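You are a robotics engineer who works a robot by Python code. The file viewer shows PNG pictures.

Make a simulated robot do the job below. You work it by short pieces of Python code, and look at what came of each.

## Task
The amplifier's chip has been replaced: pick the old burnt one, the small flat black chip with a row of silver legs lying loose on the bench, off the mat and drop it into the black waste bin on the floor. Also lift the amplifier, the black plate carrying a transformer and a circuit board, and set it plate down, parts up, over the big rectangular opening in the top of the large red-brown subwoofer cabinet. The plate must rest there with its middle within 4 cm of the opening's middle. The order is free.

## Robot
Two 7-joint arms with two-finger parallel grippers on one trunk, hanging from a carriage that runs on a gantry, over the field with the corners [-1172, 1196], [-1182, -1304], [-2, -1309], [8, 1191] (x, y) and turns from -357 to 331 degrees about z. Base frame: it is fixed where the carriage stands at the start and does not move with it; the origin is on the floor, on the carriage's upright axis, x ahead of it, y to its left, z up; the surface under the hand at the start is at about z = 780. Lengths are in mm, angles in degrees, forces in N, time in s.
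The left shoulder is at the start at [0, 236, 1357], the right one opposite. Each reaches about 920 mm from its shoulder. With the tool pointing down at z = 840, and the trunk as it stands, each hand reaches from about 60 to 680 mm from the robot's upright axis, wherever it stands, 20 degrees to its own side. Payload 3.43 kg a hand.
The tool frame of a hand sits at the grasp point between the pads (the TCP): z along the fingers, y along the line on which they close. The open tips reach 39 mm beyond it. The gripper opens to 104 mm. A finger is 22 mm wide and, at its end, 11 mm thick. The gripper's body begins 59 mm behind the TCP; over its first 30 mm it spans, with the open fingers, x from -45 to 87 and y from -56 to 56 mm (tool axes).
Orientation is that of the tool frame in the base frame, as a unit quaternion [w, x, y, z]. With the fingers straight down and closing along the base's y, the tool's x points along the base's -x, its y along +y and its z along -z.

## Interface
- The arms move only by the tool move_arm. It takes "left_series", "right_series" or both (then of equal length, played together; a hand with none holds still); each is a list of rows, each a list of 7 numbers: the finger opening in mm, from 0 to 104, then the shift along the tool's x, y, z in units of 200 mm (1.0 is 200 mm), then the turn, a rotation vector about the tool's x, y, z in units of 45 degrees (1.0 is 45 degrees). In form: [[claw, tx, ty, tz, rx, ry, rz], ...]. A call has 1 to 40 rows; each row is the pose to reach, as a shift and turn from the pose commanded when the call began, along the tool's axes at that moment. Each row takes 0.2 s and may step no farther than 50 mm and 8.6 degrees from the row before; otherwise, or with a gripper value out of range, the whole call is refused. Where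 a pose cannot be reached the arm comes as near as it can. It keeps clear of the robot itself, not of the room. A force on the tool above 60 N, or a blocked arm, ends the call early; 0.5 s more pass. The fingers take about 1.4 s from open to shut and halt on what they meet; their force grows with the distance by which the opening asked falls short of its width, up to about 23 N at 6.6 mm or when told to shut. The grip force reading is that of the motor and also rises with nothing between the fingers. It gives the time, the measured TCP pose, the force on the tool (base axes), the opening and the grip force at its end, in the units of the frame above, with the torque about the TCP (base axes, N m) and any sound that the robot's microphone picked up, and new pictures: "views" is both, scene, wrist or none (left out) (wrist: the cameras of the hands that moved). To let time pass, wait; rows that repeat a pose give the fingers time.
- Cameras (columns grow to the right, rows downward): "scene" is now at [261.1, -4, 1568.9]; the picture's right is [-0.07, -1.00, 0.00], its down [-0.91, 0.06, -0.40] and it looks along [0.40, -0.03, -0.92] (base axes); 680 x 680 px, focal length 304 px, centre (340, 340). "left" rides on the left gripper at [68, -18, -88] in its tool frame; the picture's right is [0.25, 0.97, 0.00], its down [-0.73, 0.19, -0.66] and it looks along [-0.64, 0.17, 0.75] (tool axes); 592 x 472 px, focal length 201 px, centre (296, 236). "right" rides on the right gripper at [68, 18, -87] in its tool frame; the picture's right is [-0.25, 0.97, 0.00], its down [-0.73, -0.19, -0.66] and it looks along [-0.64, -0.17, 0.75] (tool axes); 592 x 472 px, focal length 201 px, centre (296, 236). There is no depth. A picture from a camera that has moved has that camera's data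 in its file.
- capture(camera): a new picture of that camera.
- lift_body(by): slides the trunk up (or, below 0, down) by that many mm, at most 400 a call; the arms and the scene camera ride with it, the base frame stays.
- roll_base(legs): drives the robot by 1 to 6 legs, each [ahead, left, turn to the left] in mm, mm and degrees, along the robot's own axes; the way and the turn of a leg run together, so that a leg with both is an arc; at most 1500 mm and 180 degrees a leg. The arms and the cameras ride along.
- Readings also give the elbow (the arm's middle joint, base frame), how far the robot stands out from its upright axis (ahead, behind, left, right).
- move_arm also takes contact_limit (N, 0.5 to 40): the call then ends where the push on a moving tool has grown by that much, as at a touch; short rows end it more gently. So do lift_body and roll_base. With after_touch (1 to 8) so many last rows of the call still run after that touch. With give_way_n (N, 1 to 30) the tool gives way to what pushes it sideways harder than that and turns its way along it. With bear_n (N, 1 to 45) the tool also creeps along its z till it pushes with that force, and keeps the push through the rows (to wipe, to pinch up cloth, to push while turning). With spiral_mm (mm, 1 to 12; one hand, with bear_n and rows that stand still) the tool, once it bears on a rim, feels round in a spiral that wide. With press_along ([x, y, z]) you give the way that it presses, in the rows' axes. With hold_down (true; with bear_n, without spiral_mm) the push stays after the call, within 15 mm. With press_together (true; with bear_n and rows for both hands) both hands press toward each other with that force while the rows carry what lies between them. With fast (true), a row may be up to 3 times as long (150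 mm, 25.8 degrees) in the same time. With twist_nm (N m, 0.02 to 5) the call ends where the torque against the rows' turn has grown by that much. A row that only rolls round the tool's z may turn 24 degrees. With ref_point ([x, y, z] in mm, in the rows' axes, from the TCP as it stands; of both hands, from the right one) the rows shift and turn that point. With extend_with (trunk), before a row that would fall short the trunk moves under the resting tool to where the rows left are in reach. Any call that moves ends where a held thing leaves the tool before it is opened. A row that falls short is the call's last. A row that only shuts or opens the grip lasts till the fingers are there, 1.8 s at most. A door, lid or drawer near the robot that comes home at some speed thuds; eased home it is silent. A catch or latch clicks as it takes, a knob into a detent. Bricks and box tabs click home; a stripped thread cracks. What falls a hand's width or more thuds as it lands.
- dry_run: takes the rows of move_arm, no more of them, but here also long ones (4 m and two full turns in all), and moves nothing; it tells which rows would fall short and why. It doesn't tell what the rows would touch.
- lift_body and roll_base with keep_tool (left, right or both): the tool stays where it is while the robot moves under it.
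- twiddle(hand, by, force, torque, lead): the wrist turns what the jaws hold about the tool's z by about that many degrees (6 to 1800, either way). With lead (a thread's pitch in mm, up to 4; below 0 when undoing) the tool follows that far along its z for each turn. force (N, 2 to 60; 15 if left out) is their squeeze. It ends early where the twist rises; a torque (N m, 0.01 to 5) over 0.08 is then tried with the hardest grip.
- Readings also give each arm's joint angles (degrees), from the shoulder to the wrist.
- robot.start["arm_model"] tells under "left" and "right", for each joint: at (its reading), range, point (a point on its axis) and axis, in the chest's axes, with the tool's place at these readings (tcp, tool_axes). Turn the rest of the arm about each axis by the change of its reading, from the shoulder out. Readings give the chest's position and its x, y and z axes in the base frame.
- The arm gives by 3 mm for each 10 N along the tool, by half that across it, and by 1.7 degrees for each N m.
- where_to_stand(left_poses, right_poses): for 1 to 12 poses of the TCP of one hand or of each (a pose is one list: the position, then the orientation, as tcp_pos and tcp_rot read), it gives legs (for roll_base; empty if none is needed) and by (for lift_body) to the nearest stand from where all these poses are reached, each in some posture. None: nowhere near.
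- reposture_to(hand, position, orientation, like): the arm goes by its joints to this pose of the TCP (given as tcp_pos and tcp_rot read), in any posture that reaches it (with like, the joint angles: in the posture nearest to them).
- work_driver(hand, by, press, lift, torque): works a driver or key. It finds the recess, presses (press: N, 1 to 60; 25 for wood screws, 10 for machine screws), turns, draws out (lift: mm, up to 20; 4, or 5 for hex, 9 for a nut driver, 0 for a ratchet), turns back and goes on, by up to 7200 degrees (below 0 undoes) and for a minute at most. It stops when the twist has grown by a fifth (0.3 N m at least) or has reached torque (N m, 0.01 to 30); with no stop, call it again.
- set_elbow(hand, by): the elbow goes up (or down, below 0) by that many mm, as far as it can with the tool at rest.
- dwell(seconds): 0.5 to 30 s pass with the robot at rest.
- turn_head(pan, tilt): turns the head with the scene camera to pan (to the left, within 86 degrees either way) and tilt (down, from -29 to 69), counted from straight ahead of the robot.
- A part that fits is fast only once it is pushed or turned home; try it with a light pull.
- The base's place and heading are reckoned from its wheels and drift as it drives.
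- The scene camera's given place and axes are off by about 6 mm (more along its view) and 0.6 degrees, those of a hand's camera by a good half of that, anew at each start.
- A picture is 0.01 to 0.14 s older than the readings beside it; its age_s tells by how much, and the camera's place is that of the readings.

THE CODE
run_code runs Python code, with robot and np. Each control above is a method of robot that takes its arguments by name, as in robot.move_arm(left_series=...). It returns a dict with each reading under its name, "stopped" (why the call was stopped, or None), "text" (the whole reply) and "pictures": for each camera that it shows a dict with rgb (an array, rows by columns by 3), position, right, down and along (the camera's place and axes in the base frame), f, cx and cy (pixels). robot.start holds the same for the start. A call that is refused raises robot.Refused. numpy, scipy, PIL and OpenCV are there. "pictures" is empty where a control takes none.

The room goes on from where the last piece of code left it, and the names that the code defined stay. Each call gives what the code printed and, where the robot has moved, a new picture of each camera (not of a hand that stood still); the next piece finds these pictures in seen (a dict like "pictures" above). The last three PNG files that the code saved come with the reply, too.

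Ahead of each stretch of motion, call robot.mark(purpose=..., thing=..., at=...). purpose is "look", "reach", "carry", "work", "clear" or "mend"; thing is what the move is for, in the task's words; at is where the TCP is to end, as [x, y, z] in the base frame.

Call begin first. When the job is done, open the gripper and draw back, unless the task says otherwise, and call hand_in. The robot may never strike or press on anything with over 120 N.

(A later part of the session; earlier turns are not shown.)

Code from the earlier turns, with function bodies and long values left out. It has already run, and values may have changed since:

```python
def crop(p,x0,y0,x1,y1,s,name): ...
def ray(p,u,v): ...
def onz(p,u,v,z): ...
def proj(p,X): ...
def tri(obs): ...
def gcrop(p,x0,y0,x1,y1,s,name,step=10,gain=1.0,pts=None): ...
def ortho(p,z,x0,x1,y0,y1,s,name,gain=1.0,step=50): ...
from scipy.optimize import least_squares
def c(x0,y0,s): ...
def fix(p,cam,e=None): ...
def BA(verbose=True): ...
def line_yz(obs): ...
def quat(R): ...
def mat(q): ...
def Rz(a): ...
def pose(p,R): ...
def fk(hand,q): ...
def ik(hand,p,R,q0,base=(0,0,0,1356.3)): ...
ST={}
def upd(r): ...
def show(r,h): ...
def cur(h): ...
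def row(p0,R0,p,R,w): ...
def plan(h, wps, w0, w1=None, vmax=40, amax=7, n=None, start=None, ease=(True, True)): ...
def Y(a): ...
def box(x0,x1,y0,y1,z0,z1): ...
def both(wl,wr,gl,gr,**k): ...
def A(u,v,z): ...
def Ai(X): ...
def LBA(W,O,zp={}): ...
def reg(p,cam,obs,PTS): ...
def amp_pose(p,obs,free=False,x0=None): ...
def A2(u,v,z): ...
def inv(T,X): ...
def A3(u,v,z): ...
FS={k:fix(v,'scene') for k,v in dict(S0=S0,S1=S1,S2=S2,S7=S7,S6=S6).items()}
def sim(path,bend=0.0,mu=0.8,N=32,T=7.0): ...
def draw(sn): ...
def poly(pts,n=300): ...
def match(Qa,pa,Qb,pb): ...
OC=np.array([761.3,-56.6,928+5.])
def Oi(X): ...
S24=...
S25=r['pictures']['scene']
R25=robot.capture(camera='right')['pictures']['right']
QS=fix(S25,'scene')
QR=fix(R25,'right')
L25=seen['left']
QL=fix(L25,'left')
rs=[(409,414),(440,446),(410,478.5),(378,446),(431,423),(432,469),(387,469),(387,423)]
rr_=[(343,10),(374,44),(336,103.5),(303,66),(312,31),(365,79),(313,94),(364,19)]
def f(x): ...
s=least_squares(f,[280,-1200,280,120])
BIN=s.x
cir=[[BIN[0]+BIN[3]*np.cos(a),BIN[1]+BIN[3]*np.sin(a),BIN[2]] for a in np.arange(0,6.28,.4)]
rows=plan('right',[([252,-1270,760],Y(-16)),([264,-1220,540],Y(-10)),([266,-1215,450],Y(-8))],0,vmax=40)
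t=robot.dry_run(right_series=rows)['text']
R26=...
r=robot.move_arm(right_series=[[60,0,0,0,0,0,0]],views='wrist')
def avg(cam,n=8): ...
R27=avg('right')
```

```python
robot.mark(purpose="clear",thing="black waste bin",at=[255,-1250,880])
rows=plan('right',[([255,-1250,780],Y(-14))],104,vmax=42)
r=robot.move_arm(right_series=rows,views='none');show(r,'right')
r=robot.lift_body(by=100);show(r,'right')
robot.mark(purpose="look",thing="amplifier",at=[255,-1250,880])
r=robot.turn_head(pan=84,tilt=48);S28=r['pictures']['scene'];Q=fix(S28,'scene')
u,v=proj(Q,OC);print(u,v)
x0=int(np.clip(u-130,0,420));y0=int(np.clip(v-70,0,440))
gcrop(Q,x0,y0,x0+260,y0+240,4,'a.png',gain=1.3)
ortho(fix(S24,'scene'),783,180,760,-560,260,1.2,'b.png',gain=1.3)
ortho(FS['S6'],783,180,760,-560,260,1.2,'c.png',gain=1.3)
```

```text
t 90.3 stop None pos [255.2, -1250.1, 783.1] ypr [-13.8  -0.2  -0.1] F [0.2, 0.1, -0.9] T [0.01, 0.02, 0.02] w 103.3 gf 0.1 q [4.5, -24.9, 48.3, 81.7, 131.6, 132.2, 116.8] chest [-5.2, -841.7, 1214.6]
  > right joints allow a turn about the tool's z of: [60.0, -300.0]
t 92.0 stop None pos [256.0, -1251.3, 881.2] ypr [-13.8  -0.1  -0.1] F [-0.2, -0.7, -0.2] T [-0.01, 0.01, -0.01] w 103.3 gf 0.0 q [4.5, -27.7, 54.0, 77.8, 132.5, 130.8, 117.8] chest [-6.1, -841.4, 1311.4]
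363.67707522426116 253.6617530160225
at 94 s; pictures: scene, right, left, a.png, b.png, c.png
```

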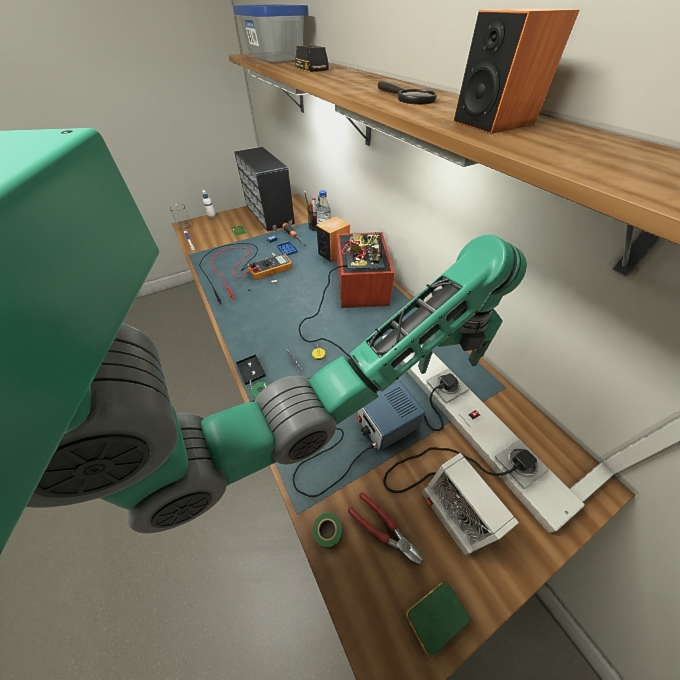

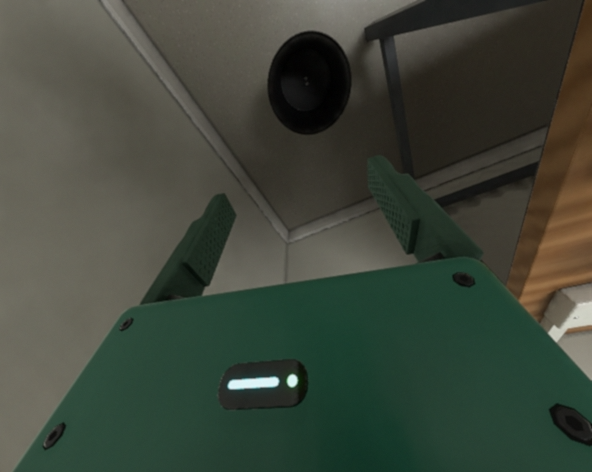

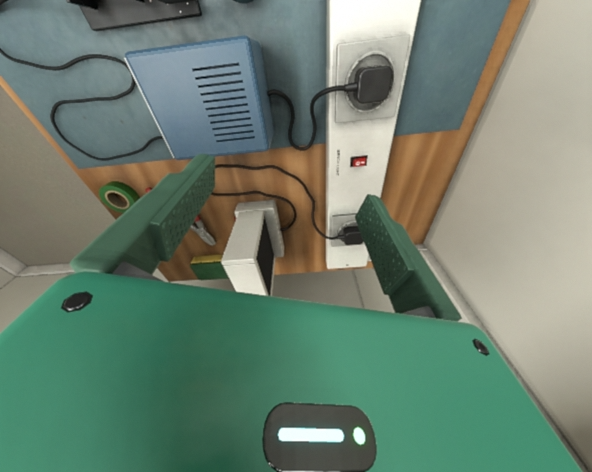

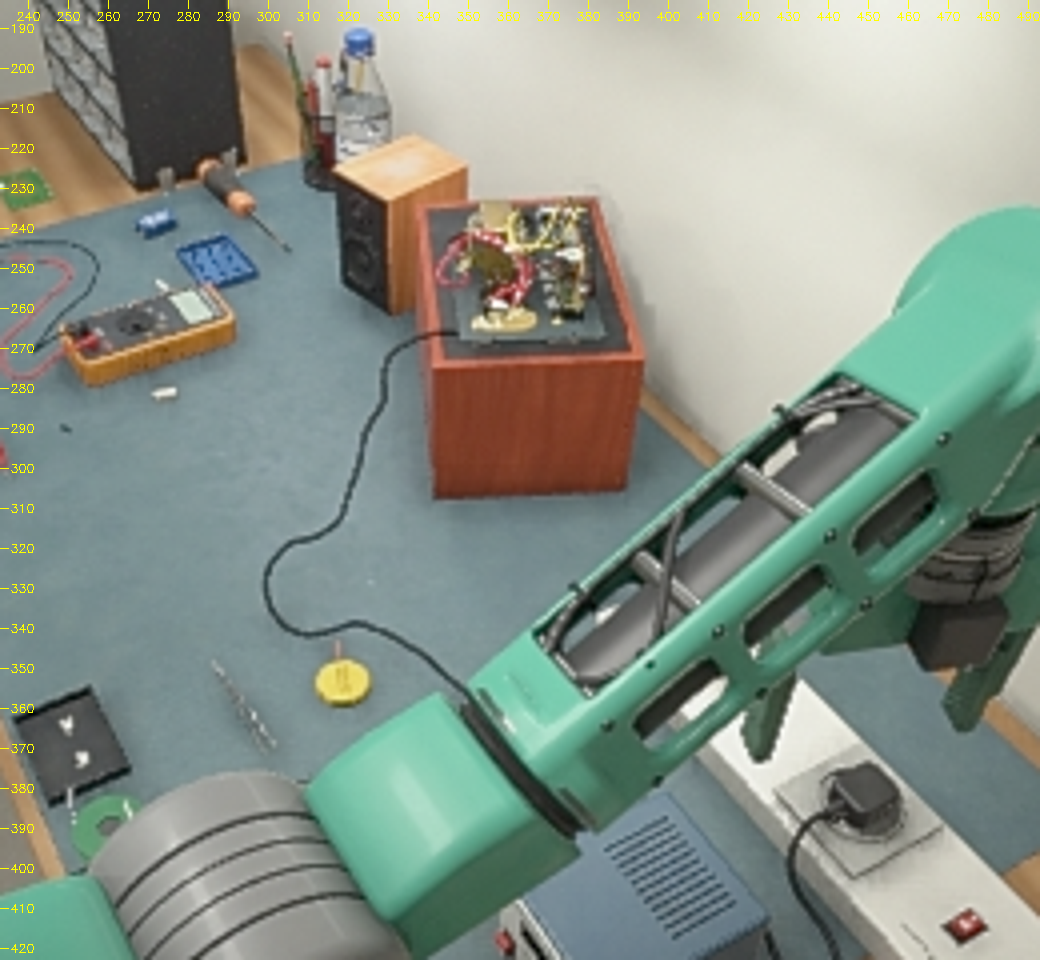

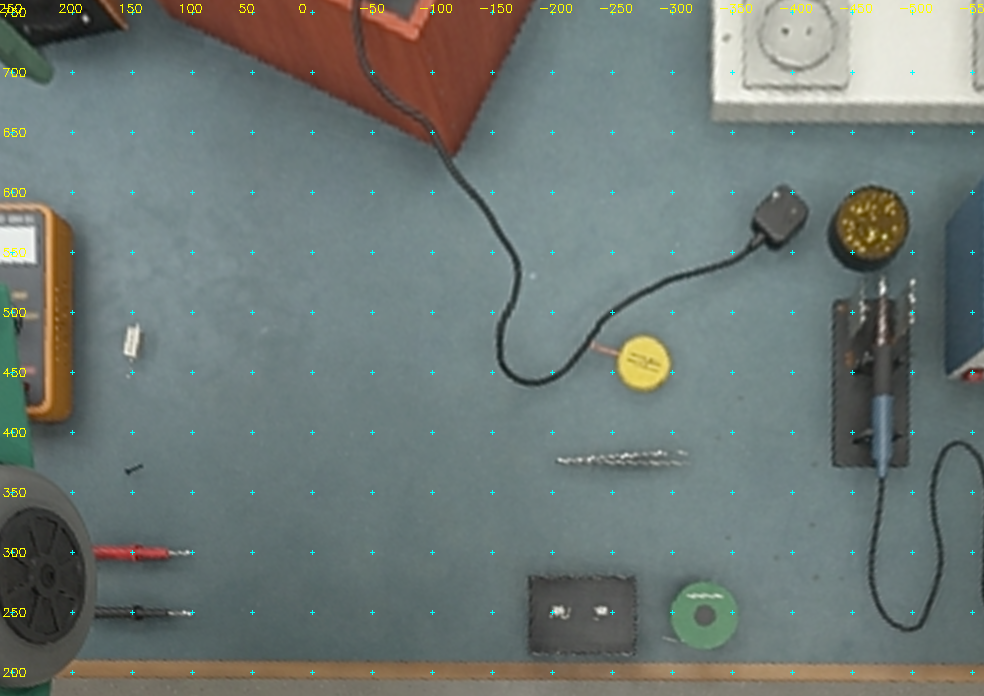

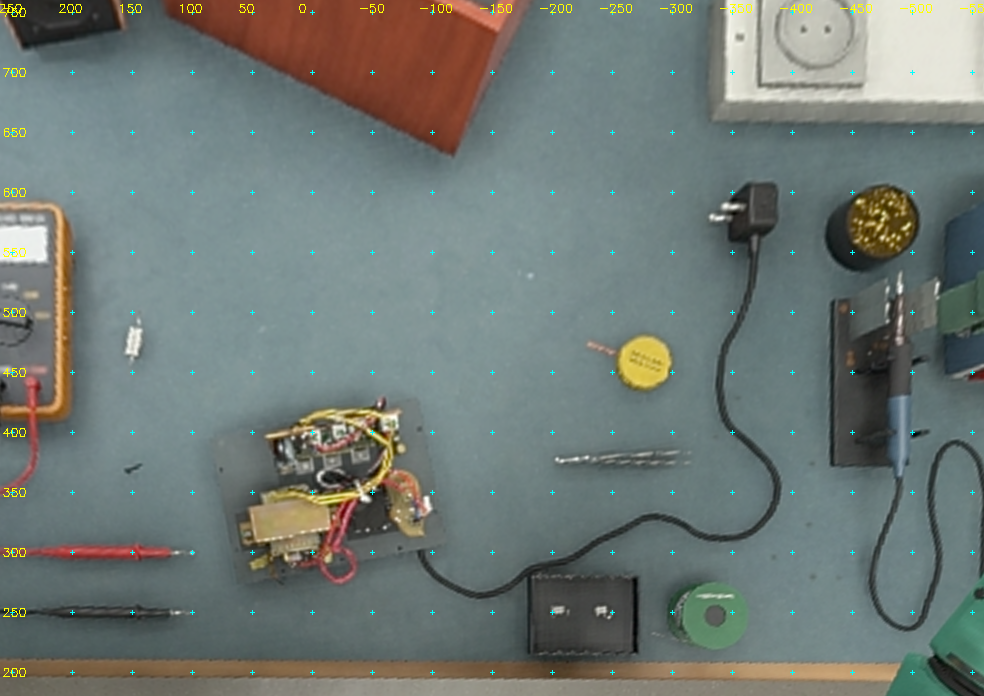

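Request:
hand_in()

```text
Handed in.
```

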